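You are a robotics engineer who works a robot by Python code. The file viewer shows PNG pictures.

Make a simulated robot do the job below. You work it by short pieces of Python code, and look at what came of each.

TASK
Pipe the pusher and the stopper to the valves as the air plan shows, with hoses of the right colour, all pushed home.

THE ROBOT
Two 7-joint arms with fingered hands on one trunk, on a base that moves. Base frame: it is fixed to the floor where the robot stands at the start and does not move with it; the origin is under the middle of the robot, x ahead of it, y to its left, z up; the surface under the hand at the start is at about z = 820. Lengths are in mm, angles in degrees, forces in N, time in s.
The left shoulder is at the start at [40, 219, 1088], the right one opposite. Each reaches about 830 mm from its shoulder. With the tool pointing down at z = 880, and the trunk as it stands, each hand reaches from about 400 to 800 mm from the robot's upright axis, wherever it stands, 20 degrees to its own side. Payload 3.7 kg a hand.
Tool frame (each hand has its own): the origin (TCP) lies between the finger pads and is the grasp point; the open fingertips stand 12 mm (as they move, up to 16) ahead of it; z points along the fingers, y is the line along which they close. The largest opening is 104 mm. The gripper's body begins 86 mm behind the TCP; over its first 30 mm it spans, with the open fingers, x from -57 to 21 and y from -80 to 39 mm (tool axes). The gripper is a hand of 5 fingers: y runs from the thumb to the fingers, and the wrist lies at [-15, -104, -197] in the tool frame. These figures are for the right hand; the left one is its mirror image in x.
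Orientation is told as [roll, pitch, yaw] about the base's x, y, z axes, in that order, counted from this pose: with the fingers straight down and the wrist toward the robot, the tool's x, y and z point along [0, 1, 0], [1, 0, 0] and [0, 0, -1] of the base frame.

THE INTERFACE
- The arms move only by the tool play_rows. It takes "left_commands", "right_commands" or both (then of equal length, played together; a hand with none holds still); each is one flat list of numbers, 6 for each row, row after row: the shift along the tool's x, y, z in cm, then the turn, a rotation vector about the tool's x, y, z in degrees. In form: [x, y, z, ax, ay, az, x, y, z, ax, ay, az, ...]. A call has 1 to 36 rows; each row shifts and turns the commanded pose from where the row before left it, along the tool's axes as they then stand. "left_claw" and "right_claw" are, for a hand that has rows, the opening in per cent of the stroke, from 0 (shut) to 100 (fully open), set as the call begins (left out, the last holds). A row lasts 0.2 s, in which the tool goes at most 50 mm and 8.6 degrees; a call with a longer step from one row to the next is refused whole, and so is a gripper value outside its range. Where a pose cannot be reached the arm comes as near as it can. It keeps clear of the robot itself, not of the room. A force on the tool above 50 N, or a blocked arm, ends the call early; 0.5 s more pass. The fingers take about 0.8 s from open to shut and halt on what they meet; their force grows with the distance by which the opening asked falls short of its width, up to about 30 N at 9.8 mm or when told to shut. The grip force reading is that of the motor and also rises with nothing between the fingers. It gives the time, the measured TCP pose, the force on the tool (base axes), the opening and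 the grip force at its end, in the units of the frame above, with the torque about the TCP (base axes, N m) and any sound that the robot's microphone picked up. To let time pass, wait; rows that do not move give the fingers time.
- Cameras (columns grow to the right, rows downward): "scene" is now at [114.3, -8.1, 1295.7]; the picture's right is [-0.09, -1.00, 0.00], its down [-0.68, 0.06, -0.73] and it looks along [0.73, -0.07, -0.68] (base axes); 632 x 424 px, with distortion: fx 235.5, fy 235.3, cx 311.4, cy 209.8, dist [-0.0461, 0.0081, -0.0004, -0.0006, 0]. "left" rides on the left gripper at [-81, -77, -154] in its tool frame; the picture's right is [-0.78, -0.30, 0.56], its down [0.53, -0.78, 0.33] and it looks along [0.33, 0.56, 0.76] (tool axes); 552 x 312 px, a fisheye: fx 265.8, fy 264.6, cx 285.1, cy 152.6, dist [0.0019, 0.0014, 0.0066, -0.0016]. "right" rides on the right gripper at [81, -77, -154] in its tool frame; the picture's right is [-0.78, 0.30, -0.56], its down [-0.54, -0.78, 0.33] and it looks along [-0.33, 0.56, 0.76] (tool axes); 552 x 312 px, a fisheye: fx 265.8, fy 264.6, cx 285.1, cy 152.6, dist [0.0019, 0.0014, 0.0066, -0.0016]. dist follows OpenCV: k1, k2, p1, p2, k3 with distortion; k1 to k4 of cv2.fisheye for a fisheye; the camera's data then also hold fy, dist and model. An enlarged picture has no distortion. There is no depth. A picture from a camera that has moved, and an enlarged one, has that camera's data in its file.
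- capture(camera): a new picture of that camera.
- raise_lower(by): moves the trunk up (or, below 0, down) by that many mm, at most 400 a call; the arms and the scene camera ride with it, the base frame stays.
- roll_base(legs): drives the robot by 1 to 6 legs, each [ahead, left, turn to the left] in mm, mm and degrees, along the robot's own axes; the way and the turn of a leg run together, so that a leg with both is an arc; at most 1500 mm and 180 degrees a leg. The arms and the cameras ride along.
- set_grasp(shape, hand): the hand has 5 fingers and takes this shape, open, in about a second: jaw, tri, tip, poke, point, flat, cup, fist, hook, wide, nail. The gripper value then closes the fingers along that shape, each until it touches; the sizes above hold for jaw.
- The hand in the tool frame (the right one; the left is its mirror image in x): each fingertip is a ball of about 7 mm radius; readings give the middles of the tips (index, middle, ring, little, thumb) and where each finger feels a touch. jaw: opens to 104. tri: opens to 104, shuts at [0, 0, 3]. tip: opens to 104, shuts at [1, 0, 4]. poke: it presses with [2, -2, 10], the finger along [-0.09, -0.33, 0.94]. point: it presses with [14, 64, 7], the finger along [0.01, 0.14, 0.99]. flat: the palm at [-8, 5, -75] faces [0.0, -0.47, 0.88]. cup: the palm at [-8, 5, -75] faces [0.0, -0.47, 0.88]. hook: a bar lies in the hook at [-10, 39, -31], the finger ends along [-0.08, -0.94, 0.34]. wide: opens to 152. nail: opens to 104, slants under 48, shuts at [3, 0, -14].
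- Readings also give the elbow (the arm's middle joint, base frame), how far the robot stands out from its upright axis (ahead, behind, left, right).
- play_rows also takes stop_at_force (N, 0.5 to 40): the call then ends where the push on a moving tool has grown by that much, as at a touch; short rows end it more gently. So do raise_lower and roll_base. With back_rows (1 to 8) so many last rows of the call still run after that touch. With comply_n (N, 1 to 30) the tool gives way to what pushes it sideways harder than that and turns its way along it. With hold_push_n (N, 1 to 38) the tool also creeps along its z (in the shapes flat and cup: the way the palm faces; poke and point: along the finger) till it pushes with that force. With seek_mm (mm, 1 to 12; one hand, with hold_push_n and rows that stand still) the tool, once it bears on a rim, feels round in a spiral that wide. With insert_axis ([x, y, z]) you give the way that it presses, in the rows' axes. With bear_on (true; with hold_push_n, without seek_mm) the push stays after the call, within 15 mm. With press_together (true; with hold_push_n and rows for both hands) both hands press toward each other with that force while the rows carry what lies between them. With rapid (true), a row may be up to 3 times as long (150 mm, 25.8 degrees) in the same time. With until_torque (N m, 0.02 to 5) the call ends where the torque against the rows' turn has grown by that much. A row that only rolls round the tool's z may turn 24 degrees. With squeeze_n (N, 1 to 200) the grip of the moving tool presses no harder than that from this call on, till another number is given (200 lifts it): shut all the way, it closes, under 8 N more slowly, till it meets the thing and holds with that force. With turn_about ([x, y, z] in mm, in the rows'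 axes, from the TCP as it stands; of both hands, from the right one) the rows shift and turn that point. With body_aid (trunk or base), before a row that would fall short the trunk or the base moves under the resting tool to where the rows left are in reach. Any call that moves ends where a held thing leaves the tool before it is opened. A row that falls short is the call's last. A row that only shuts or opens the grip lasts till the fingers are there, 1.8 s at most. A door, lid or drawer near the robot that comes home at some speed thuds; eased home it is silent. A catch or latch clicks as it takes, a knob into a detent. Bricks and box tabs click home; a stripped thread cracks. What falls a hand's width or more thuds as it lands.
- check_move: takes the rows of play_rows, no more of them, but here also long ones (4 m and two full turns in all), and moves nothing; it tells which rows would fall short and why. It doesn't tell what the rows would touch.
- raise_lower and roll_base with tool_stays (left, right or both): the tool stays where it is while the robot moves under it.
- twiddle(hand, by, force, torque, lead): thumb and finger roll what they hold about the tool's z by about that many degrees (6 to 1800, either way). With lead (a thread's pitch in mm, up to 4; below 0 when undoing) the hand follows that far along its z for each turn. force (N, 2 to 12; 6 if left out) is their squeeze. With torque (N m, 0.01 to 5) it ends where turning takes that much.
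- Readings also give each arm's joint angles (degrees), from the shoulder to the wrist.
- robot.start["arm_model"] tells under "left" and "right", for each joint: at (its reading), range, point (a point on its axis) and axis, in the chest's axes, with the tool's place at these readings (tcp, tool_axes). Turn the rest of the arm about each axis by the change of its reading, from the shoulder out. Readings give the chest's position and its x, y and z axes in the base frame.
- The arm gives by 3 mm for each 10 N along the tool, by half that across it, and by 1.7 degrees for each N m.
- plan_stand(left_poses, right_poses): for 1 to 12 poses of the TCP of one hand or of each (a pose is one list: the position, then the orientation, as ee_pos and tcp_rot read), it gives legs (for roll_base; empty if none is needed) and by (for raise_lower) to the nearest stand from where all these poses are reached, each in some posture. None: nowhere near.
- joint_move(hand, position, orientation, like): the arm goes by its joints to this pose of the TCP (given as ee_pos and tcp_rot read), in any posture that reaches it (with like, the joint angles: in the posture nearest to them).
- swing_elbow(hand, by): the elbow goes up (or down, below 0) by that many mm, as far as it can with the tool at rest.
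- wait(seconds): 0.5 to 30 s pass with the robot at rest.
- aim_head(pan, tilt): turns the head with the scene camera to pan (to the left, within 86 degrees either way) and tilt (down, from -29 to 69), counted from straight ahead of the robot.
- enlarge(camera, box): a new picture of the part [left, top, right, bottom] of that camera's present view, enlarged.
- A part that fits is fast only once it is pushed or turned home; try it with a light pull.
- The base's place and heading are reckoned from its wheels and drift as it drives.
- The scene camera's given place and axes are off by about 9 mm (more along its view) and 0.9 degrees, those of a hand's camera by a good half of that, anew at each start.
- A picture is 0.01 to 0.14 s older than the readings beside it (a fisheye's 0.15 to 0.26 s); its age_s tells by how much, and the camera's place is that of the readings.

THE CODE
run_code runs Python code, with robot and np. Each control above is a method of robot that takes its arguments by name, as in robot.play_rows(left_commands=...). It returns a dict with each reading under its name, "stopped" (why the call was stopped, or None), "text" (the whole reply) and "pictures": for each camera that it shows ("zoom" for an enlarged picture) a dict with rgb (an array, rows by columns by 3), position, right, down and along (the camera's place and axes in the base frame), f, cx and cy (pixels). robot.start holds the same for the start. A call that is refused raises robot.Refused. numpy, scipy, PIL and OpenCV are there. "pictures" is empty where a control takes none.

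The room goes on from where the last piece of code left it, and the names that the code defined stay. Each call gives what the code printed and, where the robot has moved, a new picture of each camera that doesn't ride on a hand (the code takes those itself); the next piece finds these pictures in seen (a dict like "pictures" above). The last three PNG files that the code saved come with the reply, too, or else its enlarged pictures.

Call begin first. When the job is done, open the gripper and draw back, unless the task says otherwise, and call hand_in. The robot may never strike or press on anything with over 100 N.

Request:
begin()

```text
The code runs in /workdir/runs/start0.
t: 0.0
left_ee_pos: [410.8, 279.4, 1114.0]
left_tcp_rot: [0.0, 0.0, 0.0]
left_force: [0.3, -0.5, -0.2]
left_ft_torque: [-0.01, 0.03, 0.0]
left_gripper_width: 103.8
left_gripper_force: 0.0
left_shape: jaw
left_fingertips: [[-6.0, 58.1, 2.5], [11.3, 57.9, 3.6], [28.2, 60.6, -0.9], [43.4, 56.8, -18.5], [-0.1, -59.7, 1.8]]
left_joint angles: [88.7, 57.1, -37.3, 116.7, 79.6, -115.2, 47.9]
left_elbow: [222.6, 479.9, 1101.3]
right_ee_pos: [491.1, -177.1, 1148.2]
right_tcp_rot: [0.0, 0.1, 0.0]
right_force: [1.3, 0.2, 0.4]
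right_ft_torque: [-0.01, 0.0, -0.01]
right_gripper_width: 103.4
right_gripper_force: 0.0
right_shape: jaw
right_fingertips: [[6.1, 58.3, 3.1], [-10.8, 58.1, 3.0], [-28.2, 59.3, -0.4], [-42.9, 57.0, -18.4], [0.8, -59.1, 2.6]]
right_joint angles: [103.4, 37.5, -56.6, 97.6, -107.0, 109.9, -128.3]
right_elbow: [291.7, -400.4, 1158.1]
trunk travel left (down, up): [-325.0, 146.0]
robot x, y, heading: [-5.6, -0.5, 0.1]
stands out: [567.0, 387.0, 558.0, 476.0]
chest position: [1.2, 0.4, 1086.7]
chest axes: [[1.0, 0.0, -0.0017], [0.0, 1.0, -0.0005], [0.0017, 0.0005, 1.0]]
head pan, tilt: [-5.4, 42.7]
at 0 s; pictures: scene
```

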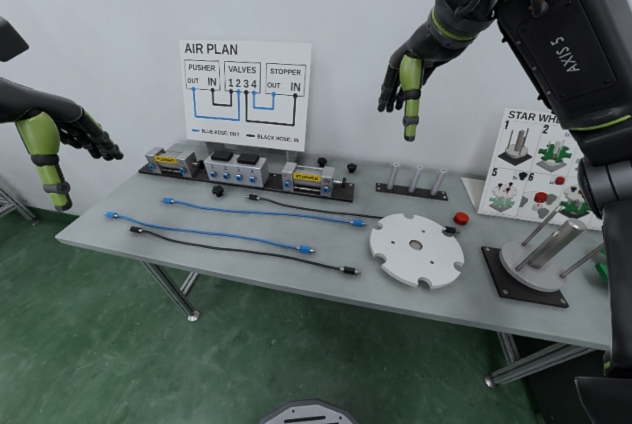

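```python
from PIL import Image
print(robot.start.keys())
print(robot.start['arm_model'])
p=robot.start['pictures']['scene']
print({k:v for k,v in p.items() if k!='rgb'})
a=robot.enlarge(camera='scene',box=[170,30,320,155])
b=robot.enlarge(camera='scene',box=[130,130,370,215])
c=robot.enlarge(camera='scene',box=[90,180,480,290])
print({k:v for k,v in c['pictures']['zoom'].items() if k!='rgb'}, c['pictures']['zoom']['rgb'].shape)
```

```text
dict_keys(['stopped', 'text', 't', 'left_ee_pos', 'left_tcp_rot', 'left_force', 'left_ft_torque', 'left_gripper_width', 'left_gripper_force', 'left_shape', 'left_fingertips', 'left_joint angles', 'left_elbow', 'right_ee_pos', 'right_tcp_rot', 'right_force', 'right_ft_torque', 'right_gripper_width', 'right_gripper_force', 'right_shape', 'right_fingertips', 'right_joint angles', 'right_elbow', 'trunk travel left (down, up)', 'robot x, y, heading', 'stands out', 'chest position', 'chest axes', 'head pan, tilt', 'pictures', 'arm_model'])
{'left': {'at': [88.7, 57.09, -37.35, 116.65, 79.58, -115.22, 47.88], 'range': [[-66.0, 170.0], [-23.0, 147.0], [-147.0, 147.0], [2.0, 144.0], [-164.0, 164.0], [-115.0, 115.0], [-172.0, 172.0]], 'point': [[38.2, 150.0, 0.7], [38.2, 218.6, 0.8], [89.9, 298.5, -0.3], [221.0, 478.3, 12.9], [256.7, 427.4, 85.9], [301.7, 293.7, 226.4], [335.0, 293.7, 182.5]], 'axis': [[0.0, -1.0, -0.0005], [0.0211, -0.0005, 0.9998], [-0.5433, -0.8395, 0.011], [0.6544, -0.4316, -0.6208], [-0.2263, 0.6716, -0.7055], [-0.5912, -0.6704, -0.4484], [-0.6039, -0.0006, 0.7971]], 'slides': [False, False, False, False, False, False, False], 'tcp': [406.7, 278.8, 29.4], 'tool_axes': [[0.0001, 1.0, 0.0008], [1.0, -0.0001, 0.0026], [0.0026, 0.0008, -1.0]]}, 'right': {'at': [103.4, 37.45, -56.62, 97.64, -107.03, 109.88, -128.31], 'range':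 [[-66.0, 170.0], [-23.0, 147.0], [-147.0, 147.0], [2.0, 144.0], [-164.0, 164.0], [-115.0, 115.0], [-172.0, 172.0]], 'point': [[38.2, -151.2, 0.6], [38.2, -219.7, 0.5], [111.7, -277.6, 18.1], [290.4, -399.4, 72.3], [331.0, -340.6, 136.1], [382.7, -193.7, 260.2], [415.9, -193.7, 216.3]], 'axis': [[0.0, -1.0, -0.0005], [0.2333, 0.0005, -0.9724], [0.7719, -0.6082, 0.1849], [-0.5201, -0.4371, 0.7338], [0.2596, 0.7375, 0.6234], [-0.6256, 0.6202, -0.4732], [0.6036, 0.0005, -0.7973]], 'slides': [False, False, False, False, False, False, False], 'tcp': [487.5, -178.6, 63.2], 'tool_axes': [[0.0, 1.0, 0.0006], [1.0, 0.0, 0.0022], [0.0022, 0.0006, -1.0]]}}
{'position': array([ 114.3,   -8.1, 1295.7]), 'right': array([-9.410e-02, -9.956e-01,  7.000e-04]), 'down': array([-0.6761,  0.0634, -0.734 ]), 'along': array([ 0.7307, -0.0695, -0.6791]), 'f': 235.5, 'cx': 311.4, 'cy': 209.8, 'fy': 235.3, 'dist': array([-0.0461,  0.0081, -0.0004, -0.0006,  0.    ]), 'model': 'radial', 'age_s': 0.019}
{'position': array([ 114.3,   -8.1, 1295.7]), 'right': array([-9.410e-02, -9.956e-01,  7.000e-04]), 'down': array([-0.6761,  0.0634, -0.734 ]), 'along': array([ 0.7307, -0.0695, -0.6791]), 'f': 368.4, 'cx': 360.3, 'cy': 169.2, 'age_s': 0.019} (421, 632, 3)
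at 0 s; pictures: 002_zoom.png, 003_zoom.png, 004_zoom.png
```

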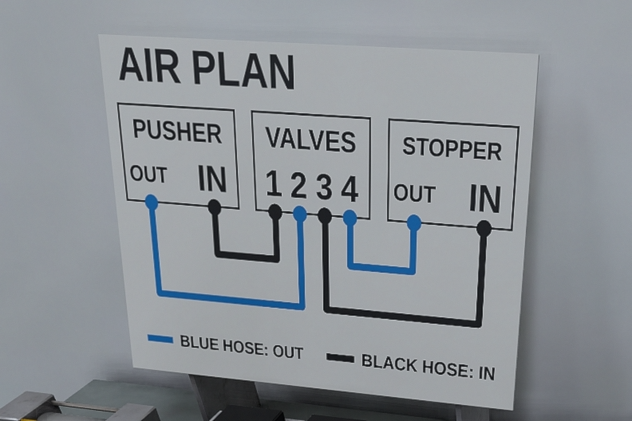

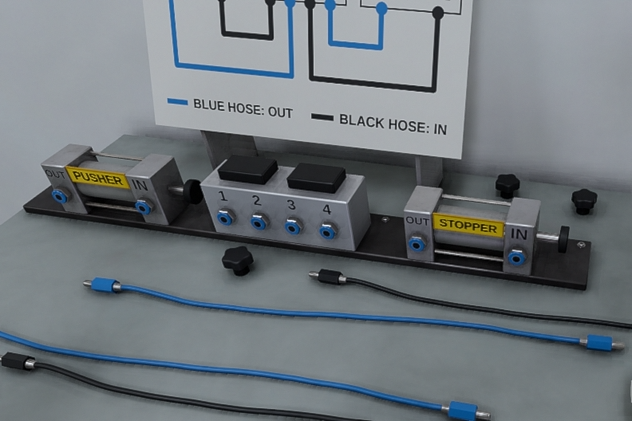

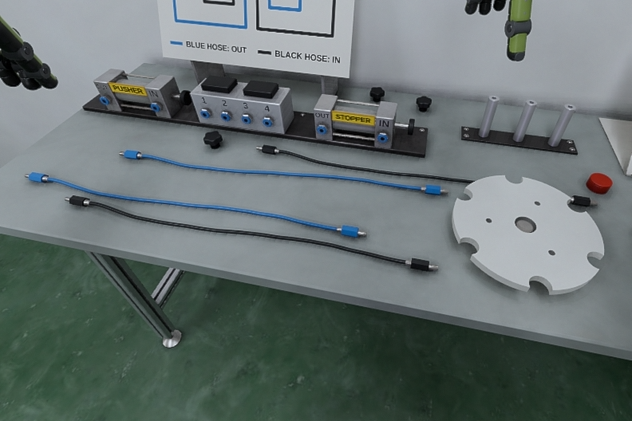

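```python
a=robot.enlarge(camera='scene',box=[360,185,480,265])
b=robot.enlarge(camera='scene',box=[190,145,290,210])
c=robot.enlarge(camera='scene',box=[270,150,370,215])
```

```text
at 0 s; pictures: 005_zoom.png, 006_zoom.png, 007_zoom.png
```

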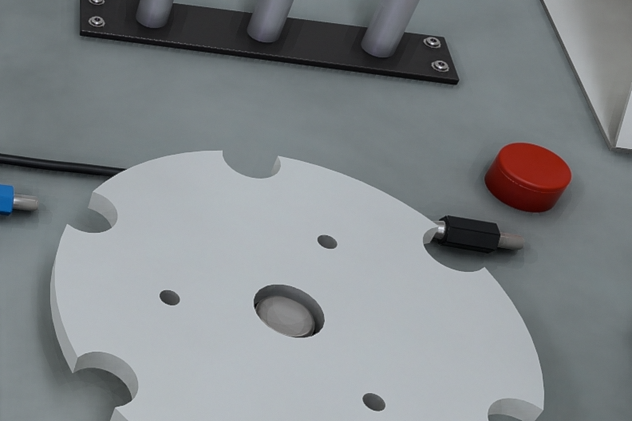

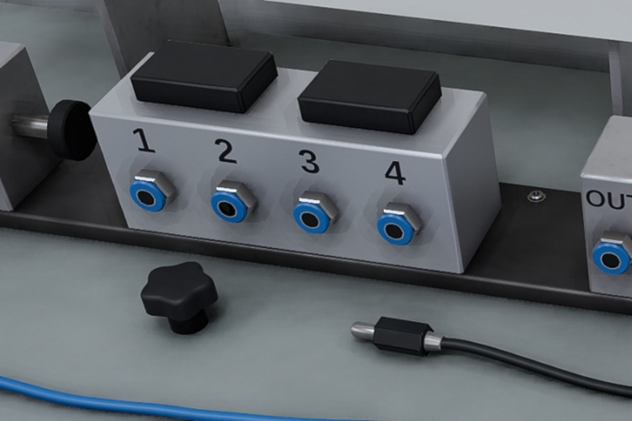

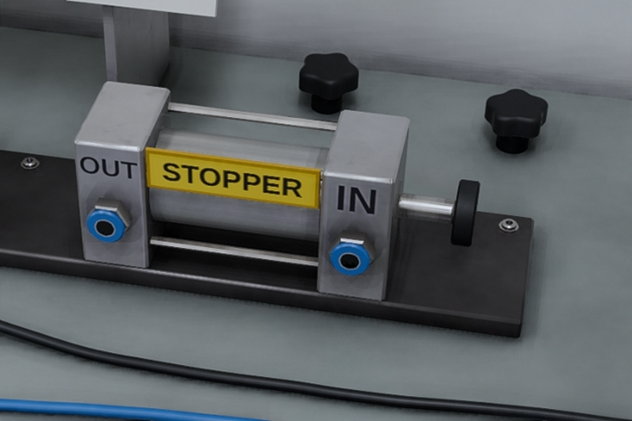

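```python
import cv2, json
from scipy.spatial.transform import Rotation as Rot
np.set_printoptions(precision=1,suppress=True,linewidth=160)
def ray(p,u,v):
    K=np.array([[p['f'],0,p['cx']],[0,p.get('fy',p['f']),p['cy']],[0,0,1.]])
    pt=np.array([[[u,v]]],float)
    if 'dist' in p and p.get('model')=='radial':
        n=cv2.undistortPoints(pt,K,np.array(p['dist'],float))[0,0]
    elif 'dist' in p:
        n=cv2.fisheye.undistortPoints(pt,K,np.array(p['dist'],float)[:4])[0,0]
    else:
        n=np.array([(u-p['cx'])/p['f'],(v-p['cy'])/p.get('fy',p['f'])])
    d=n[0]*np.array(p['right'])+n[1]*np.array(p['down'])+np.array(p['along'])
    return np.array(p['position'],float),d/np.linalg.norm(d)
def onz(p,u,v,z):
    o,d=ray(p,u,v); return o+d*(z-o[2])/d[2]
def proj(p,X):
    X=np.atleast_2d(np.array(X,float))-np.array(p['position'])
    c=np.stack([X@np.array(p['right']),X@np.array(p['down']),X@np.array(p['along'])],1)
    K=np.array([[p['f'],0,p['cx']],[0,p.get('fy',p['f']),p['cy']],[0,0,1.]])
    if 'dist' in p and p.get('model')=='radial':
        return cv2.projectPoints(c,np.zeros(3),np.zeros(3),K,np.array(p['dist'],float))[0][:,0]
    elif 'dist' in p:
        return cv2.fisheye.projectPoints(c[None],np.zeros(3),np.zeros(3),K,np.array(p['dist'],float)[:4])[0][0]
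    return np.stack([p['cx']+p['f']*c[:,0]/c[:,2],p['cy']+p.get('fy',p['f'])*c[:,1]/c[:,2]],1)
def tri(rays):
    A=np.zeros((3,3));b=np.zeros(3)
    for o,d in rays:
        M=np.eye(3)-np.outer(d,d);A+=M;b+=M@o
    X=np.linalg.solve(A,b)
    return X,[float(np.linalg.norm(np.cross(X-o,d))) for o,d in rays]
S0=robot.start['pictures']['scene']
for n,uv in dict(b1L=(168,201),b1R=(358,223),b2L=(112,215),b2R=(305,250),k1L=(253,197),k1R=(450,230),k2L=(136,230),k2R=(350,270),knob=(218,193),tabFL=(55,238),tabFR=(610,348),tabBL=(160,150),plateL=(138,171),plateR=(352,201),disc=(416,245)).items():
    print(n,onz(S0,*uv,826))
zb=b['pictures']['zoom'];zc=c['pictures']['zoom']
for uv in [(146,197),(227,209),(310,220),(395,231)]: print(onz(zb,*uv,850))
for uv in [(104,226),(349,260)]: print(onz(zc,*uv,850))
print('block bottom',onz(zb,130,228,828),onz(zb,462,273,828))
```

```text
b1L [701.3 383.8 826. ]
b1R [ 553.9 -179.9  826. ]
b2L [651.7 531.3 826. ]
b2R [474.8 -26.5 826. ]
k1L [695.5 120.1 826. ]
k1R [ 503.3 -425.4  826. ]
k2L [583.1 430.5 826. ]
k2R [ 407.4 -125.7  826. ]
knob [726.5 234.3 826. ]
tabFL [572.  644.4 826. ]
tabFR [ 187.6 -577.1  826. ]
tabBL [1043.   535.9  826. ]
plateL [888.  558.2 826. ]
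plateR [ 647.6 -183.9  826. ]
disc [ 462.9 -309.6  826. ]
[794.5 259.1 850. ]
[779.2 214.2 850. ]
[764.9 169.2 850. ]
[750.9 124.1 850. ]
[716.8  13.6 850. ]
[ 678.  -104.8  850. ]
block bottom [798.6 274.6 828. ] [741.   92.2 828. ]
at 0 s; pictures: none, as the robot has not moved
```

```python
def cap(c):
    return robot.capture(camera=c)['pictures'][c]
def save(p,name,scale=1):
    im=p['rgb'] if isinstance(p,dict) else p
    if scale!=1: im=cv2.resize(np.ascontiguousarray(im),None,fx=scale,fy=scale,interpolation=cv2.INTER_CUBIC)
    Image.fromarray(im).save(name)
r=robot.set_grasp(shape='tri',hand='right'); print(r['right_fingertips'])
r=robot.set_grasp(shape='tip',hand='left'); print(r['left_fingertips'])
r=robot.play_rows(left_commands=[0]*6*5,right_commands=[0]*6*5,left_claw=15,right_claw=15)
print(r['text'])
L=cap('left');R=cap('right')
save(L,'l.png',1.5);save(R,'r.png',1.5)
print({k:v for k,v in R.items() if k!='rgb'})
```

```text
[[8.3, 58.3, 3.1], [-9.3, 58.6, 3.9], [-25.6, -8.6, -50.6], [-37.1, -7.8, -56.2], [0.8, -59.1, 2.6]]
[[-1.4, 59.1, 3.2], [8.2, -4.3, -42.1], [25.3, -7.8, -49.5], [37.4, -7.8, -55.7], [-0.1, -59.7, 1.8]]
t: 5.0
left_ee_pos: [409.8, 280.4, 1115.3]
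left_tcp_rot: [0.0, 0.1, 0.0]
left_force: [-0.3, -0.2, 0.1]
left_mean force: [0.02, 0.0, -0.19]
left_ft_torque: [0.0, -0.04, 0.01]
left_gripper_width: 14.5
left_gripper_force: 0.1
left_shape: tip
left_fingertips: [[-0.1, 14.7, 4.1], [9.4, -4.7, -46.4], [24.8, -7.2, -56.6], [37.4, -8.3, -61.4], [1.0, -16.4, 2.8]]
left_joint angles: [88.9, 57.0, -37.3, 116.7, 79.8, -115.5, 48.1]
left_elbow: [222.6, 479.9, 1101.3]
right_ee_pos: [490.4, -177.6, 1149.3]
right_tcp_rot: [-0.1, 0.1, 0.0]
right_force: [0.3, -0.3, 0.8]
right_mean force: [-0.06, -0.13, -0.14]
right_ft_torque: [0.01, -0.03, 0.01]
right_gripper_width: 11.9
right_gripper_force: 0.1
right_shape: tri
right_fingertips: [[8.5, 13.2, 3.4], [-9.3, 13.6, 3.7], [-24.1, -6.9, -55.6], [-36.8, -7.9, -62.2], [-0.1, -15.5, 3.1]]
right_joint angles: [103.5, 37.5, -56.6, 97.6, -106.9, 110.1, -128.4]
right_elbow: [292.1, -396.0, 1160.9]
left joints allow a turn about the tool's z of: [130.0, -130.0]
right joints allow a turn about the tool's z of: [100.0, -40.0]
trunk travel left (down, up): [-325.0, 146.0]
robot x, y, heading: [-5.6, -0.5, 0.1]
stands out: [544.0, 387.0, 558.0, 476.0]
chest position: [1.1, 0.4, 1086.7]
chest axes: [[1.0, 0.0, -0.0016], [0.0, 1.0, -0.0005], [0.0016, 0.0005, 1.0]]
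head pan, tilt: [-5.4, 42.7]
{'position': array([ 414.3,  -96.7, 1302.5]), 'right': array([ 0.3, -0.8,  0.6]), 'down': array([-0.8, -0.5, -0.3]), 'along': array([ 0.6, -0.3, -0.8]), 'f': 265.8, 'cx': 285.1, 'cy': 152.6, 'fy': 264.6, 'dist': array([ 0.,  0.,  0., -0.]), 'model': 'fisheye', 'age_s': 0.159}
at 5 s; pictures: scene, l.png, r.png
```

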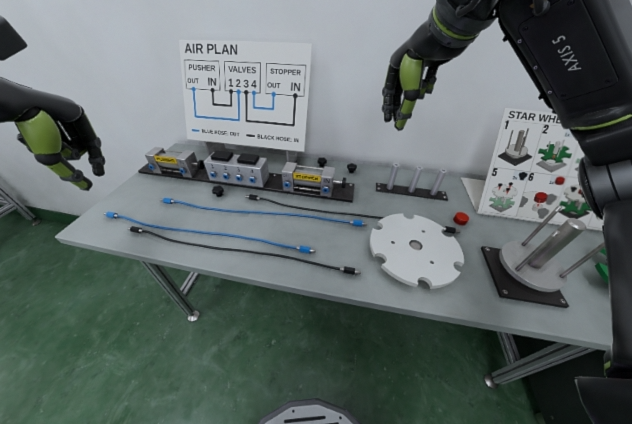

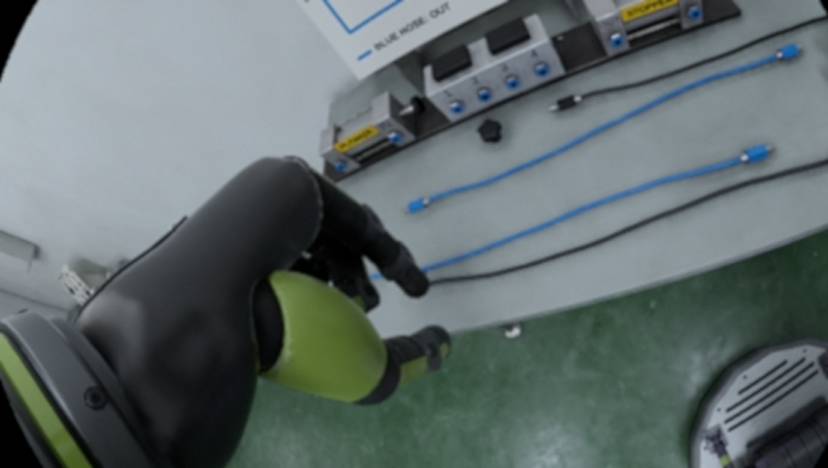

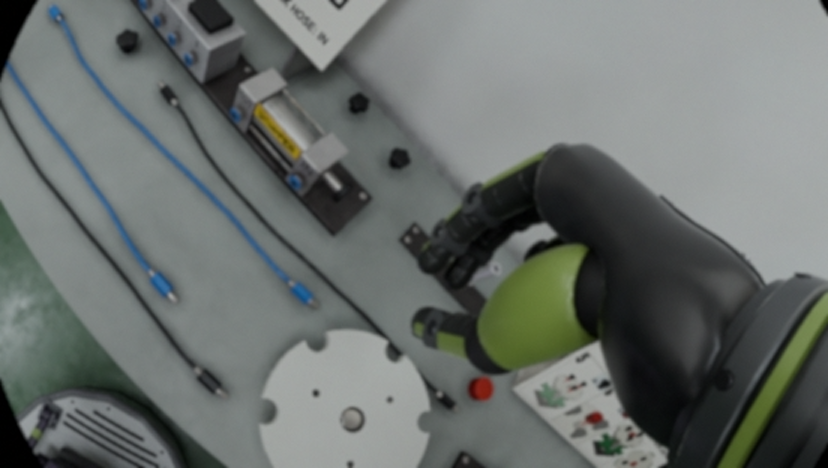

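```python
def T(*obs):
    X,e=tri([ray(p,u,v) for p,u,v in obs]); return X,np.round(e,1)
k=1/1.5
print('v1',T((zb,146,197),(L,457*k,108*k)))
print('v4',T((zb,395,231),(L,541*k,70*k),(R,188*k,60*k)))
print('sO',T((zc,104,226),(L,617*k,41*k),(R,234*k,115*k)))
print('sI',T((zc,349,260),(L,695*k,13*k),(R,294*k,182*k)))
print('pO',T((S0,154,166),(L,340*k,167*k)))
print('pI',T((S0,182,171),(L,394*k,139*k)))
print('b1R',T((S0,358,223),(L,789*k,52*k),(R,301*k,292*k)))
print('b2R',T((S0,305,250),(L,756*k,153*k),(R,162*k,284*k)))
print('k1L',T((S0,253,197),(L,567*k,102*k),(R,168*k,94*k)))
print('b1L',T((S0,168,201),(L,417*k,205*k),(R,54*k,13*k)))
print('k1R',T((S0,450,230),(R,445*k,400*k)))
print('disc',T((S0,416,244),(R,352*k,419*k)))
print('knob',T((zb,179,286),(L,490*k,129*k),(R,127*k,39*k)))
for uv in [(193,317),(490,382),(180,300),(310,401)]: print(onz(S0,*uv,0), onz(S0,*uv,200))
```

```text
v1 (array([807. , 264.5, 841.3]), array([0.6, 0.6]))
v4 (array([741.4, 126.8, 860.6]), array([5.9, 3.5, 3.9]))
sO (array([706.5,  17.2, 861.9]), array([5.3, 1.5, 4.7]))
sI (array([ 673.1, -100.6,  859.8]), array([5.5, 2.6, 6. ]))
pO (array([910.8, 518.2, 823.1]), array([9.7, 9.7]))
pI (array([858. , 388.9, 830.6]), array([3.4, 3.4]))
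b1R (array([ 565. , -181.4,  819.3]), array([3.9, 4.1, 7.3]))
b2R (array([483.6, -26.2, 817.9]), array([2.2, 2.7, 4.5]))
k1L (array([697.8, 124.5, 826.6]), array([4.5, 0.9, 3.6]))
b1L (array([697. , 388.6, 830.5]), array([7.2, 5. , 2.9]))
k1R (array([ 534.5, -456.6,  787.9]), array([2.1, 2.1]))
disc (array([ 448.9, -294.4,  848.9]), array([1.6, 1.6]))
knob (array([723.9, 235.9, 843.8]), array([5.7, 2.9, 3.1]))
[703.9 589.    0. ] [612.9 496.9 200. ]
[ 257.2 -856.2    0. ] [ 235.1 -725.3  200. ]
[810.9 691.2   0. ] [703.4 583.3 200. ]
[279.8 -18.9   0. ] [254.3 -17.2 200. ]
at 5 s; pictures: none, as the robot has not moved
```

```python
from scipy.optimize import least_squares
AM=robot.start['arm_model']
R0=np.array([[0,1,0],[1,0,0],[0,0,-1.]]).T
def rpy2R(rpy): return Rot.from_euler('xyz',rpy,degrees=True).as_matrix()@R0
def R2rpy(R): return Rot.from_matrix(R@R0.T).as_euler('xyz',degrees=True)
def rv(ax,deg): 
    ax=np.array(ax,float); return Rot.from_rotvec(ax/np.linalg.norm(ax)*np.radians(deg)).as_matrix()
def fk(h,q,pts=False):
    m=AM[h];R=np.eye(3);t=np.zeros(3);P=[]
    for i in range(7):
        p=np.array(m['point'][i]);P.append(R@p+t)
        Ri=rv(m['axis'][i],q[i]-m['at'][i])
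        t=R@(p-Ri@p)+t;R=R@Ri
    X=R@np.array(m['tcp'])+t;Rt=R@np.array(m['tool_axes']).T
    return (X,Rt,P) if pts else (X,Rt)
def ik(h,X,Rt,q0,w=0.02):
    rg=np.array(AM[h]['range']);mid=rg.mean(1);half=(rg[:,1]-rg[:,0])/2
    def f(q):
        x,r=fk(h,q)
        return np.r_[x-X,Rot.from_matrix(r.T@Rt).as_rotvec()*300,w*100*((q-mid)/half)**3]
    s=least_squares(f,np.clip(q0,rg[:,0]+1,rg[:,1]-1),bounds=(rg[:,0],rg[:,1]),max_nfev=60)
    return s.x,np.linalg.norm(s.fun[:6])
def graspR(h,az,tilt,side):
    # plug tip points to azimuth az (deg); tool z leans by tilt toward the tip; side 'idx' or 'lit'
    a=np.array([np.cos(np.radians(az)),np.sin(np.radians(az)),0]);dn=np.array([0,0,-1.])
    th=np.radians(tilt);z=np.cos(th)*dn+np.sin(th)*a;f=np.cos(th)*a-np.sin(th)*dn
    s=(1 if h=='right' else -1)*(1 if side=='idx' else -1)
    x=s*f;y=np.cross(z,x)
    return np.stack([x,y,z],1)
ch=np.array([0,0,1087.])
for q0 in ([40,30,-30,90,70,-70,40],[40,30,-30,90,-100,70,-130]):
  print('seed',q0)
  for side,az,X in [('lit',-90,(480,-290,828)),('lit',-90,(380,-290,828)),('lit',0,(600,-300,852)),('lit',0,(600,-100,852)),('lit',0,(600,50,852)),('idx',90,(480,0,828)),('idx',0,(600,-300,852)),('idx',0,(600,-100,852))]:
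    for tilt in (0,35):
        q,e=ik('right',np.array(X)-ch,graspR('right',az,tilt,side),np.array(q0,float))
        print(side,az,X,tilt,q,round(e,1),'elbow',fk('right',q,True)[2][3]+ch)
```

```text
seed [40, 30, -30, 90, 70, -70, 40]
lit -90 (480, -290, 828) 0 [ 45.3  63.7 -48.4 117.   47.2 -72.2  47.5] 0.0 elbow [ 157.  -497.5  989. ]
lit -90 (480, -290, 828) 35 [  83.4   50.  -100.1  117.7   32.4  -94.7   60. ] 0.0 elbow [ 255.5 -450.  1059. ]
lit -90 (380, -290, 828) 0 [ 25.9  78.6 -37.  137.4  44.3 -69.4  59. ] 0.0 elbow [  85.1 -528.3 1027.6]
lit -90 (380, -290, 828) 35 [  86.3   55.6 -108.9  138.3   30.7 -104.5   72.3] 0.0 elbow [ 232.2 -470.8 1068.7]
lit 0 (600, -300, 852) 0 [ 81.1  27.  -62.3  21.7 101.9 -95.4 -95.4] 0.1 elbow [ 326.9 -348.  1052. ]
lit 0 (600, -300, 852) 35 [ 51.5  50.  -38.8  77.6  93.9 -64.6 -92.3] 0.0 elbow [ 215.3 -454.5  966.9]
lit 0 (600, -100, 852) 0 [ 77.4  18.5 -65.9  45.5 101.4 -80.7 -67.8] 0.0 elbow [ 339.3 -303.1 1028.9]
lit 0 (600, -100, 852) 35 [ 61.7  35.7 -59.   88.3  74.8 -53.3 -60.1] 0.0 elbow [ 278.7 -391.   969.9]
lit 0 (600, 50, 852) 0 [ 80.5  -3.4 -66.6  28.5  97.3 -75.1 -64.2] 0.0 elbow [ 350.8 -182.3 1043.7]
lit 0 (600, 50, 852) 35 [ 69.2  16.4 -70.5  79.8  62.5 -50.  -42.3] 0.0 elbow [ 330.1 -291.3  984.2]
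idx 90 (480, 0, 828) 0 [ 86.3  19.  -97.7 106.   46.9 -82.6  92.7] 0.0 elbow [ 343.9 -304.1 1065.4]
idx 90 (480, 0, 828) 35 [ 48.7  34.  -61.3 114.   34.6 -62.4  82.5] 0.0 elbow [ 249.9 -382.3  915. ]
idx 0 (600, -300, 852) 0 [  95.    24.8 -109.1   59.9   72.   -98.7  124. ] 0.0 elbow [ 333.5 -335.6 1107. ]
idx 0 (600, -300, 852) 35 [ 34.4  -0.2  -4.3  94.2 -37.3 -95.6  91.1] 0.0 elbow [ 234.4 -217.3  837.5]
idx 0 (600, -100, 852) 0 [  91.    -5.5 -106.    36.4   75.4 -105.6  128.9] 0.0 elbow [ 352.2 -170.2 1088.1]
idx 0 (600, -100, 852) 35 [  42.4  -11.9  -28.7   78.7  -40.1 -108.4  114.2] 0.0 elbow [ 259.4 -144.6  872. ]
seed [40, 30, -30, 90, -100, 70, -130]
lit -90 (480, -290, 828) 0 [  75.8   69.   -85.7  117.  -129.2   61.5 -122.4] 0.0 elbow [ 166.8 -508.8 1056.7]
lit -90 (480, -290, 828) 35 [  97.5   46.7 -117.5  117.7 -141.7   88.6 -111.3] 0.0 elbow [ 267.7 -438.6 1108.9]
lit -90 (380, -290, 828) 0 [  53.3   82.2  -66.8  137.4 -135.7   65.1 -116.3] 0.0 elbow [  91.9 -531.6 1057.3]
lit -90 (380, -290, 828) 35 [  98.8   52.  -122.9  138.3 -145.2   99.8 -100.1] 0.0 elbow [ 246.  -459.3 1108.8]
lit 0 (600, -300, 852) 0 [ 112.2   45.4 -147.    99.3 -124.9    1.  -172. ] 210.0 elbow [ 258.1 -437.7 1159.3]
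lit 0 (600, -300, 852) 35 [ 110.2   47.  -147.    75.2 -164.   -32.7 -150.6] 36.8 elbow [ 254.3 -444.5 1149.2]
lit 0 (600, -100, 852) 0 [ 100.9   13.4 -147.    45.2 -164.   -61.6 -102.5] 65.1 elbow [ 346.8 -282.7 1130.6]
lit 0 (600, -100, 852) 35 [ 116.1   23.9 -147.    88.4 -155.4  -10.1 -139.1] 0.0 elbow [ 309.9 -338.3 1202.2]
lit 0 (600, 50, 852) 0 [ 112.6    6.5 -138.8   89.2  -90.     3.8 -172. ] 138.2 elbow [ 336.3 -242.7 1195.6]
lit 0 (600, 50, 852) 35 [ 114.1    1.6 -144.7   79.8 -138.    -3.5 -139.5] 0.0 elbow [ 334.5 -216.9 1202.7]
idx 90 (480, 0, 828) 0 [  96.1   16.8 -108.7  106.  -127.4   74.7  -80.5] 0.0 elbow [ 346.3 -293.  1114.5]
idx 90 (480, 0, 828) 35 [  61.4   37.9  -76.9  114.  -144.4   55.6  -86.2] 0.0 elbow [ 270.9 -399.2  966.4]
idx 0 (600, -300, 852) 0 [  97.9   23.7 -115.6   59.9 -102.8   95.7  -55.2] 0.0 elbow [ 334.3 -330.6 1120.2]
idx 0 (600, -300, 852) 35 [  96.9   38.6 -115.5   94.2 -132.4   87.7  -14.1] 0.0 elbow [ 296.5 -403.6 1110.4]
idx 0 (600, -100, 852) 0 [  92.9   -6.2 -112.3   36.3  -98.   103.5  -50.7] 0.0 elbow [ 351.6 -167.1 1096.6]
idx 0 (600, -100, 852) 35 [  99.1    5.5 -119.9   78.7 -115.    92.9   -2.1] 0.0 elbow [ 353.2 -232.7 1128.2]
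at 5 s; pictures: none, as the robot has not moved
```

```python
r=robot.aim_head(pan=60,tilt=45)
p=cap('scene');save(p,'a.png')
r=robot.aim_head(pan=0,tilt=45)
```

```text
at 9 s; pictures: scene, a.png
```

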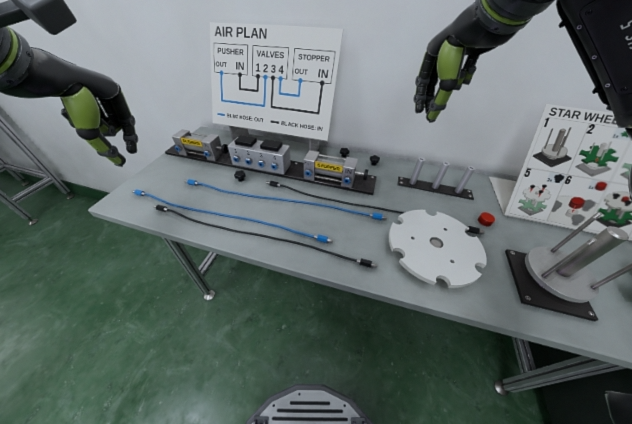

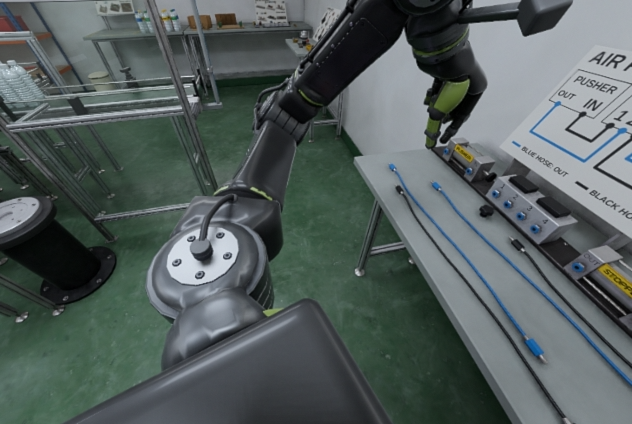

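```python
ang=np.radians(-17.7);n0=np.array([np.cos(ang),np.sin(ang),0]);t0=np.array([-np.sin(ang),np.cos(ang),0])
for uv in [(216,205),(110,240),(115,262),(358,274)]:
    X=onz(p,*uv,0);print(X,X@n0,X@t0)
for uv in [(354,158),(432,290),(505,420)]:
    X=onz(p,*uv,820);print(X,X@n0,X@t0)
s=seen['scene']
for uv in [(89,210),(300,272),(600,357)]:
    X=onz(s,*uv,820);print(X,X@n0,X@t0)
```

```text
[  80.8 1625.5    0. ] -417.2030025967258 1573.1501330542515
[-671.  1648.8    0. ] -1140.4910758920614 1366.743642560885
[-635.7 1421.4    0. ] -1037.7420687226095 1160.8548786607466
[680.7 572.9   0. ] 474.29055162203935 752.7512792380112
[571.2 641.1 820. ] 349.27900543215566 784.3849559525204
[404.8 147.7 820. ] 340.73195484218365 263.7791641330109
[331.9 -59.3 820. ] 334.2120940707272 44.38169237116862
[582.1 651.9 820. ] 356.30767803692765 798.0580726900696
[386.1  26.1 820. ] 359.90875374053905 142.259350388688
[ 205.9 -523.8  820. ] 355.43126320310535 -436.4331209566306
at 9 s; pictures: none, as the robot has not moved
```

```python
r=robot.roll_base(legs=[[0,0,-17.8],[50,390,0]])
print(r['text'])
r=robot.aim_head(pan=0,tilt=42)
```

```text
t: 11.9
left_ee_pos: [638.5, 490.7, 1115.0]
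left_tcp_rot: [-0.2, 0.2, -18.0]
left_force: [0.4, 1.3, 0.2]
left_ft_torque: [-0.06, 0.0, 0.01]
left_gripper_width: 14.5
left_gripper_force: 0.0
left_shape: tip
left_fingertips: [[-0.1, 14.7, 4.1], [9.4, -4.7, -46.4], [24.8, -7.2, -56.6], [37.4, -8.3, -61.4], [1.0, -16.4, 2.8]]
left_joint angles: [89.2, 56.6, -37.4, 116.8, 79.8, -115.8, 48.5]
left_elbow: [524.1, 734.8, 1101.4]
right_ee_pos: [572.9, 30.8, 1150.0]
right_tcp_rot: [-0.3, 0.2, -18.1]
right_force: [0.5, 0.8, -0.1]
right_ft_torque: [-0.02, 0.01, -0.04]
right_gripper_width: 11.9
right_gripper_force: 0.0
right_shape: tri
right_fingertips: [[8.5, 13.2, 3.4], [-9.3, 13.6, 3.7], [-24.1, -6.9, -55.6], [-36.8, -7.9, -62.2], [-0.1, -15.5, 3.1]]
right_joint angles: [103.4, 37.9, -56.4, 97.9, -106.7, 110.0, -128.5]
right_elbow: [314.8, -120.2, 1157.9]
trunk travel left (down, up): [-325.0, 146.0]
robot x, y, heading: [162.8, 348.5, -18.0]
stands out: [544.0, 386.0, 561.0, 474.0]
chest position: [166.0, 352.9, 1086.3]
chest axes: [[0.9507, -0.3102, -0.002], [0.3102, 0.9507, -0.0041], [0.0032, 0.0033, 1.0]]
head pan, tilt: [0.0, 45.0]
at 13 s; pictures: scene
```

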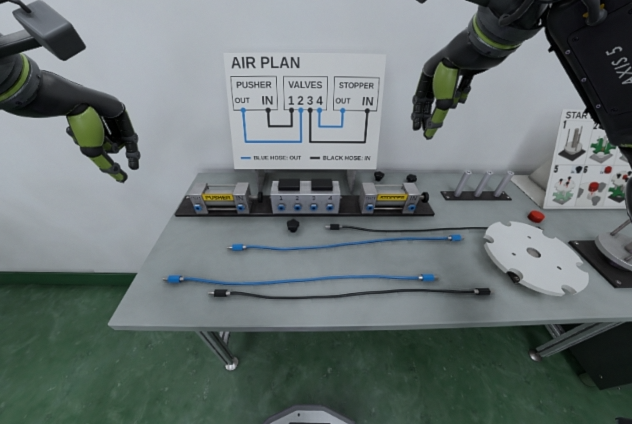

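```python
WO=np.array([162.8,348.5,0]);WR=rv([0,0,1],-18.0)
def toW(X): return WR.T@(np.array(X,float)-WO)
def toB(X): return WR@np.array(X,float)+WO
def picW(p):
    q=dict(p);q['position']=toW(p['position'])
    for k in('right','down','along'): q[k]=WR.T@np.array(p[k])
    return q
ST={'r':r}
def upd(r):
    ST['r']=r
    if r.get('stopped'): print('STOPPED:',r['stopped'])
    return r
def pose(h,r=None):
    r=r or ST['r']; return toW(r[h+'_ee_pos']),WR.T@rpy2R(r[h+'_tcp_rot'])
def force(h,r=None):
    r=r or ST['r']; return WR.T@np.array(r.get(h+'_mean force',r[h+'_force']))
def capW(c):
    r=robot.capture(camera=c);p=picW(r['pictures'][c]);p['cam']=c
    if c!='scene': p['pose']=pose(c)
    return p
def zoomW(c,box):
    r=robot.enlarge(camera=c,box=[int(round(b)) for b in box]);p=picW(r['pictures']['zoom']);p['cam']=c
    if c!='scene': p['pose']=pose(c)
    return p
def mkrows(P0,Rr0,wps,step=30,astep=6,n=None):
    rows=[];P=P0.copy();R=Rr0.copy()
    for (X,Rt) in wps:
        X=np.array(X,float);Rt=R if Rt is None else Rt
        w=Rot.from_matrix(R.T@Rt).as_rotvec()
        N=n or max(1,int(np.ceil(max(np.linalg.norm(X-P)/step,np.degrees(np.linalg.norm(w))/astep))))
        d=(X-P)/N
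        for i in range(N):
            rows.append(np.r_[R.T@d/10,np.degrees(w/N)])
            R=R@Rot.from_rotvec(w/N).as_matrix();P=P+d
    return rows
def flat(rows): return [float(v) for r_ in rows for v in r_]
def go(h,X,Rt=None,step=30,astep=6,claw=None,still=0,**kw):
    P,R=pose(h);rows=mkrows(P,R,[(X,Rt)],step,astep)+[np.zeros(6)]*still
    for i in range(0,len(rows),36):
        a={h+'_commands':flat(rows[i:i+36])}
        if claw is not None: a[h+'_claw']=claw
        r=upd(robot.play_rows(**a,**kw))
        if r['stopped']: break
    return r
def go2(XL,RL,XR,RR,step=30,astep=6,**kw):
    N=max(len(mkrows(*pose('left'),[(XL,RL)],step,astep)),len(mkrows(*pose('right'),[(XR,RR)],step,astep)))
    a=mkrows(*pose('left'),[(XL,RL)],n=N);b=mkrows(*pose('right'),[(XR,RR)],n=N)
    for i in range(0,N,36):
        r=upd(robot.play_rows(left_commands=flat(a[i:i+36]),right_commands=flat(b[i:i+36]),**kw))
        if r['stopped']: break
    return r
def chk(h,wps):
    rows=mkrows(*pose(h),wps,step=1000,astep=60)
    return robot.check_move(**{h+'_commands':flat(rows)})['text']
def show(hs=('left','right')):
    r=ST['r']
    for h in hs:
        P,R=pose(h);print(h,P,'rpy',R2rpy(R),'F',force(h),'w',r[h+'_gripper_width'],'gf',r[h+'_gripper_force'],'q',r[h+'_joint angles'])
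def jmove(h,X,Rt,like=None):
    a=dict(hand=h,position=[float(v) for v in toB(X)],orientation=[float(v) for v in R2rpy(WR@Rt)])
    if like is not None: a['like']=[float(v) for v in like]
    return upd(robot.joint_move(**a))
upd(robot.set_grasp(shape='tip',hand='right'))
r=jmove('right',[410,-280,1060],R0,like=[75,57,-37,117,75,-105,48])
show()
SW=picW(seen['scene'])
for n,uv in dict(b1L=(238,247),b1R=(454,238),b2L=(174,279),b2R=(428,278),k1L=(335,227),k2L=(220,293),k2R=(483,291),knob=(293,229),tabFL=(108,325),tabFR=(600,316)).items():
    print(n,onz(SW,*uv,828))
```

```text
left [ 408.2  278.2 1115.4] rpy [ 0.   0.2 -0.2] F [0.2 0.2 0. ] w 14.5 gf 0.1 q [92.3, 56.9, -39.7, 115.0, 80.9, -115.4, 47.9]
right [ 410.  -280.1 1059.9] rpy [0.1 0.  0.1] F [ 0.2  0.5 -0.2] w 104.0 gf 0.1 q [91.0, 66.5, -50.6, 122.3, 81.5, -101.7, 49.9]
b1L [493.3 187.  828. ]
b1R [ 521.8 -379.7  828. ]
b2L [399.5 312.7 828. ]
b2R [ 402.2 -264.8  828. ]
k1L [563.6 -64.4 828. ]
k2L [366.7 197.5 828. ]
k2R [ 367.6 -376.4  828. ]
knob [556.2  50.7 828. ]
tabFL [294.2 402.3 828. ]
tabFR [ 306.  -595.7  828. ]
at 20 s; pictures: scene
```

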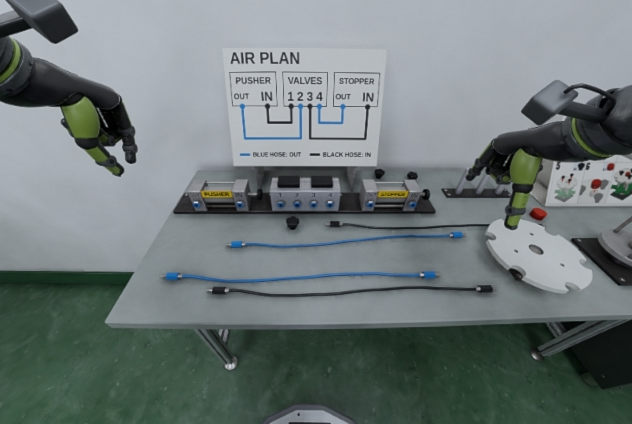

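```python
TILT=35
RR=graspR('right',0,TILT,'lit');RL=graspR('left',0,TILT,'lit')
print(chk('right',[((520,-150,950),RR)]));print(chk('left',[((520,200,950),RL)]))
upd(robot.play_rows(left_commands=[0]*6*3,right_commands=[0]*6*3,left_claw=30,right_claw=30))
r=go2((520,200,950),RL,(520,-150,950),RR)
show()
L=capW('left');R=capW('right');save(L,'l.png',1.5);save(R,'r.png',1.5)
```

```text
every row is in reach
right fingertips at the last pose, as now bent (base frame): [[630.0, 100.0, 948.0], [591.0, 47.0, 993.0], [598.0, 42.0, 1009.0], [604.0, 39.0, 1022.0], [593.0, -12.0, 949.0]]
every row is in reach
left fingertips at the last pose, as now bent (base frame): [[718.0, 364.0, 947.0], [703.0, 389.0, 994.0], [712.0, 390.0, 1011.0], [718.0, 389.0, 1022.0], [727.0, 394.0, 948.0]]
left [521.5 198.7 948.5] rpy [ 35.2  -0.1 -90. ] F [-0.6 -0.5 -0.4] w 30.5 gf 0.2 q [65.8, 58.9, -51.5, 108.6, 90.4, -61.2, -58.1]
right [ 518.9 -149.3  950.6] rpy [-35.2   0.2  90. ] F [-0.4  0.5  1. ] w 30.6 gf 0.1 q [71.7, 53.8, -59.1, 110.5, 84.8, -59.3, -49.2]
at 26 s; pictures: scene, l.png, r.png
```

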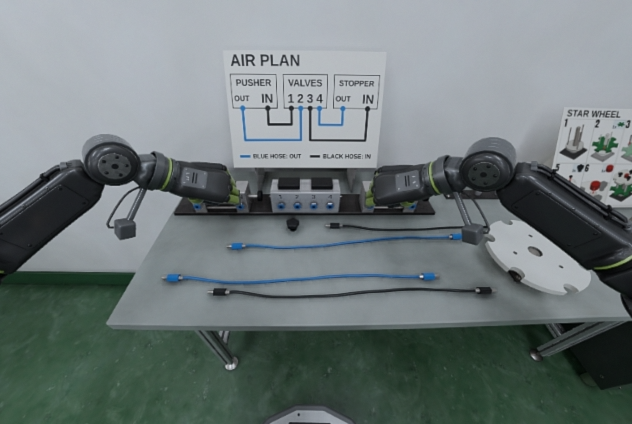

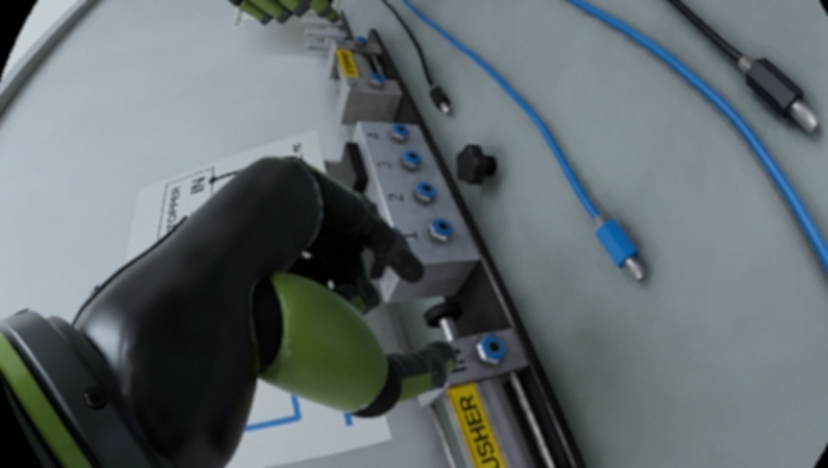

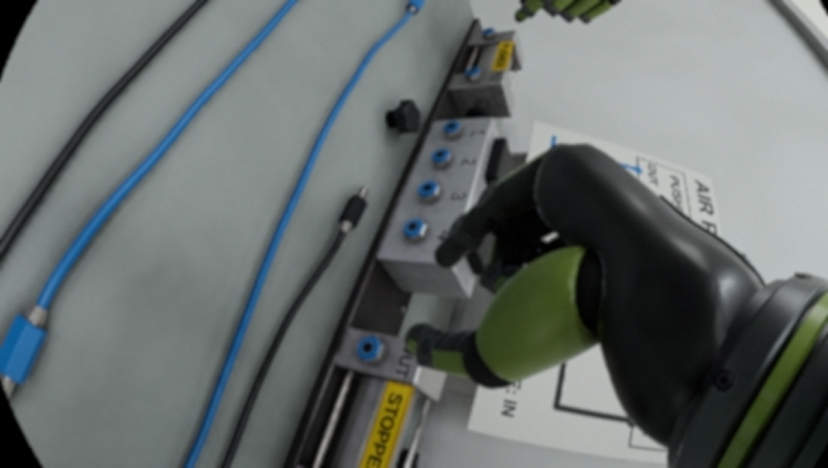

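```python
np.set_printoptions(precision=3)
z1=zoomW('right',[240,70,340,170]);z2=zoomW('left',[230,70,330,170])
for z in (z1,R): print({k:v for k,v in z.items() if k not in('rgb',)},z['rgb'].shape)
np.set_printoptions(precision=1)
```

```text
{'position': array([ 365.14 , -227.395, 1028.6  ]), 'right': array([0.312, 0.297, 0.902]), 'down': array([ 0.629, -0.776,  0.038]), 'along': array([ 0.712,  0.556, -0.429]), 'f': 1400.6, 'cx': 248.1, 'cy': 458.4, 'age_s': 0.162, 'cam': 'right', 'pose': (array([ 518.919, -149.25 ,  950.6  ]), array([[-0.817, -0.   ,  0.576],
       [-0.002,  1.   , -0.003],
       [-0.576, -0.003, -0.817]]))} (552, 552, 3)
{'position': array([ 365.14 , -227.395, 1028.6  ]), 'right': array([0.312, 0.297, 0.902]), 'down': array([ 0.629, -0.776,  0.038]), 'along': array([ 0.712,  0.556, -0.429]), 'f': 265.8, 'cx': 285.1, 'cy': 152.6, 'fy': 264.6, 'dist': array([ 0.002,  0.001,  0.007, -0.002]), 'model': 'fisheye', 'age_s': 0.162, 'cam': 'right', 'pose': (array([ 518.919, -149.25 ,  950.6  ]), array([[-0.817, -0.   ,  0.576],
       [-0.002,  1.   , -0.003],
       [-0.576, -0.003, -0.817]]))} (312, 552, 3)
at 26 s; pictures: 031_zoom.png, 032_zoom.png
```

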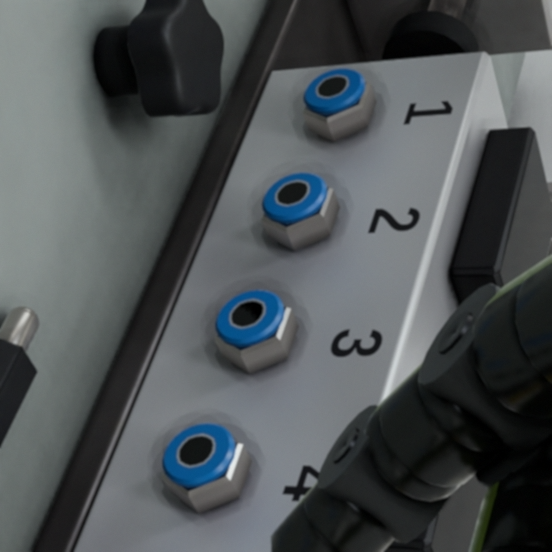

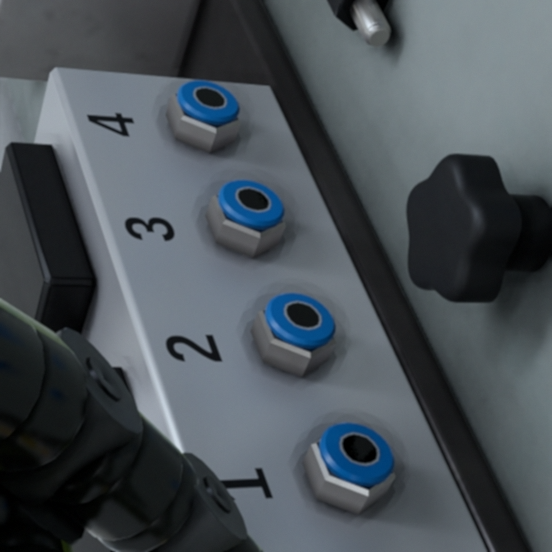

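```python
from scipy import ndimage as ndi
def holes(p):
    im=p['rgb'].astype(float);r_,g_,b_=im[...,0],im[...,1],im[...,2]
    m=(b_>r_*1.6+8)&(b_>60)&(b_>g_*1.15)
    m=ndi.binary_closing(m,iterations=1)
    f=ndi.binary_fill_holes(m)&~m
    lab,n=ndi.label(f);out=[]
    for i in range(1,n+1):
        ys,xs=np.nonzero(lab==i)
        if len(ys)<60: continue
        if np.percentile(im[ys,xs].mean(1),30)>70: continue
        cs,_=cv2.findContours((lab==i).astype(np.uint8),cv2.RETR_EXTERNAL,cv2.CHAIN_APPROX_NONE)
        (cx,cy),(a1,a2),an=cv2.fitEllipse(cs[0])
        if abs(len(ys)/(np.pi*(a1+1)*(a2+1)/4)-1)>0.12: continue
        out.append((xs.mean(),ys.mean(),max(a1,a2)+1))
    return out
h1=holes(z1);h2=holes(z2);print(h1,h2)
for i in range(4):
    X,e=T((z1,*h1[i][:2]),(z2,*h2[3-i][:2]));print(X,e,h1[i][2]/z1['f']*((X-z1['position'])@z1['along']))
```

```text
[(np.float64(331.9612546125461), np.float64(86.13837638376384), 34.93421936035156), (np.float64(291.9742813918306), np.float64(192.49016641452346), 36.99540328979492), (np.float64(246.95208070617906), np.float64(313.24716267339215), 39.15147018432617), (np.float64(195.62974358974358), np.float64(450.15384615384613), 41.5555419921875)] [(np.float64(209.54897959183674), np.float64(97.31020408163265), 34.075584411621094), (np.float64(252.78981937602626), np.float64(199.1543513957307), 36.68009567260742), (np.float64(302.3049738219895), np.float64(314.92931937172773), 39.30900955200195), (np.float64(359.09119496855345), np.float64(448.60587002096435), 42.132389068603516)]
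[596.9  92.7 871.8] [1.5 1.5] 10.232257977959954
[597.9  47.5 872.2] [1.2 1.2] 10.186865858320099
[598.9   2.4 872.7] [0.9 0.9] 10.093430606033122
[599.6 -42.5 873.3] [0.6 0.6] 9.97898498623991
at 26 s; pictures: none, as the robot has not moved
```

```python
PORT={'pO':np.array([594,322,872.]),'pI':np.array([595,203,872.]),'v1':np.array([596.9,92.7,872]),'v2':np.array([597.9,47.5,872]),'v3':np.array([598.9,2.4,872.5]),'v4':np.array([599.6,-42.5,873]),'sO':np.array([602,-153,873.]),'sI':np.array([604,-272,873.])}
OBS=[]
def zoomat(c,X,half=40,full=None):
    full=full or capW(c)
    u,v=proj(full,X)[0];H,Wd=full['rgb'].shape[:2]
    if (np.array(X)-full['position'])@full['along']<20 or not(8<u<Wd-8 and 8<v<H-8): return None
    u=np.clip(u,half,Wd-half);v=np.clip(v,half,H-half)
    return zoomW(c,[u-half,v-half,u+half,v+half])
def collect(c,tol=16,names=None):
    full=capW(c);got=[]
    for n in names or PORT:
        X=PORT[n]
        if c!='scene' and np.linalg.norm(X-full['position'])>520: continue
        z=zoomat(c,X,40,full)
        if z is None: continue
        best=None
        for (u,v,d) in holes(z):
            o,dd=ray(z,u,v);e=np.linalg.norm(np.cross(X-o,dd))
            if e<tol and (best is None or e<best[0]): best=(e,u,v)
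        if best:
            zz={k:v for k,v in z.items() if k!='rgb'}
            OBS.append((n,c,zz,best[1],best[2]));got.append((n,round(best[0],1)))
    print(c,got);return full
collect('left');collect('right');collect('scene',tol=22)
r=go2((480,280,990),graspR('left',25,20,'lit'),(480,-220,990),graspR('right',-25,20,'lit'))
upd(robot.wait(seconds=0.5));show()
L=collect('left');R=collect('right');save(L,'l.png',1.5);save(R,'r.png',1.5)
```

```text
left [('pI', np.float64(2.4)), ('v1', np.float64(1.2)), ('v2', np.float64(1.3)), ('v3', np.float64(1.0)), ('v4', np.float64(0.8)), ('sO', np.float64(2.4))]
right [('pI', np.float64(4.0)), ('v1', np.float64(1.6)), ('v2', np.float64(0.9)), ('v3', np.float64(0.7)), ('v4', np.float64(0.3)), ('sO', np.float64(1.4))]
scene [('pO', np.float64(8.1)), ('pI', np.float64(8.6)), ('v1', np.float64(10.2)), ('v2', np.float64(9.6)), ('v3', np.float64(9.4)), ('v4', np.float64(9.5)), ('sI', np.float64(10.7))]
left [476.7 281.8 990.9] rpy [ 20.   0. -65.] F [ 0.2 -0.   0. ] w 30.5 gf 0.0 q [71.8, 68.2, -48.6, 110.1, 92.3, -73.8, -31.7]
right [ 481.8 -222.4  990. ] rpy [-19.9   0.1  65.1] F [ 0.  -0.3 -0.2] w 30.6 gf 0.0 q [78.6, 61.6, -57.0, 113.3, 87.1, -72.5, -21.2]
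left [('pI', np.float64(4.0)), ('v1', np.float64(2.9)), ('v2', np.float64(2.9)), ('v3', np.float64(2.9)), ('v4', np.float64(2.9))]
right [('v1', np.float64(1.3)), ('v2', np.float64(1.4)), ('v3', np.float64(1.6)), ('v4', np.float64(1.7)), ('sO', np.float64(3.0)), ('sI', np.float64(5.2))]
at 29 s; pictures: scene, l.png, r.png
```

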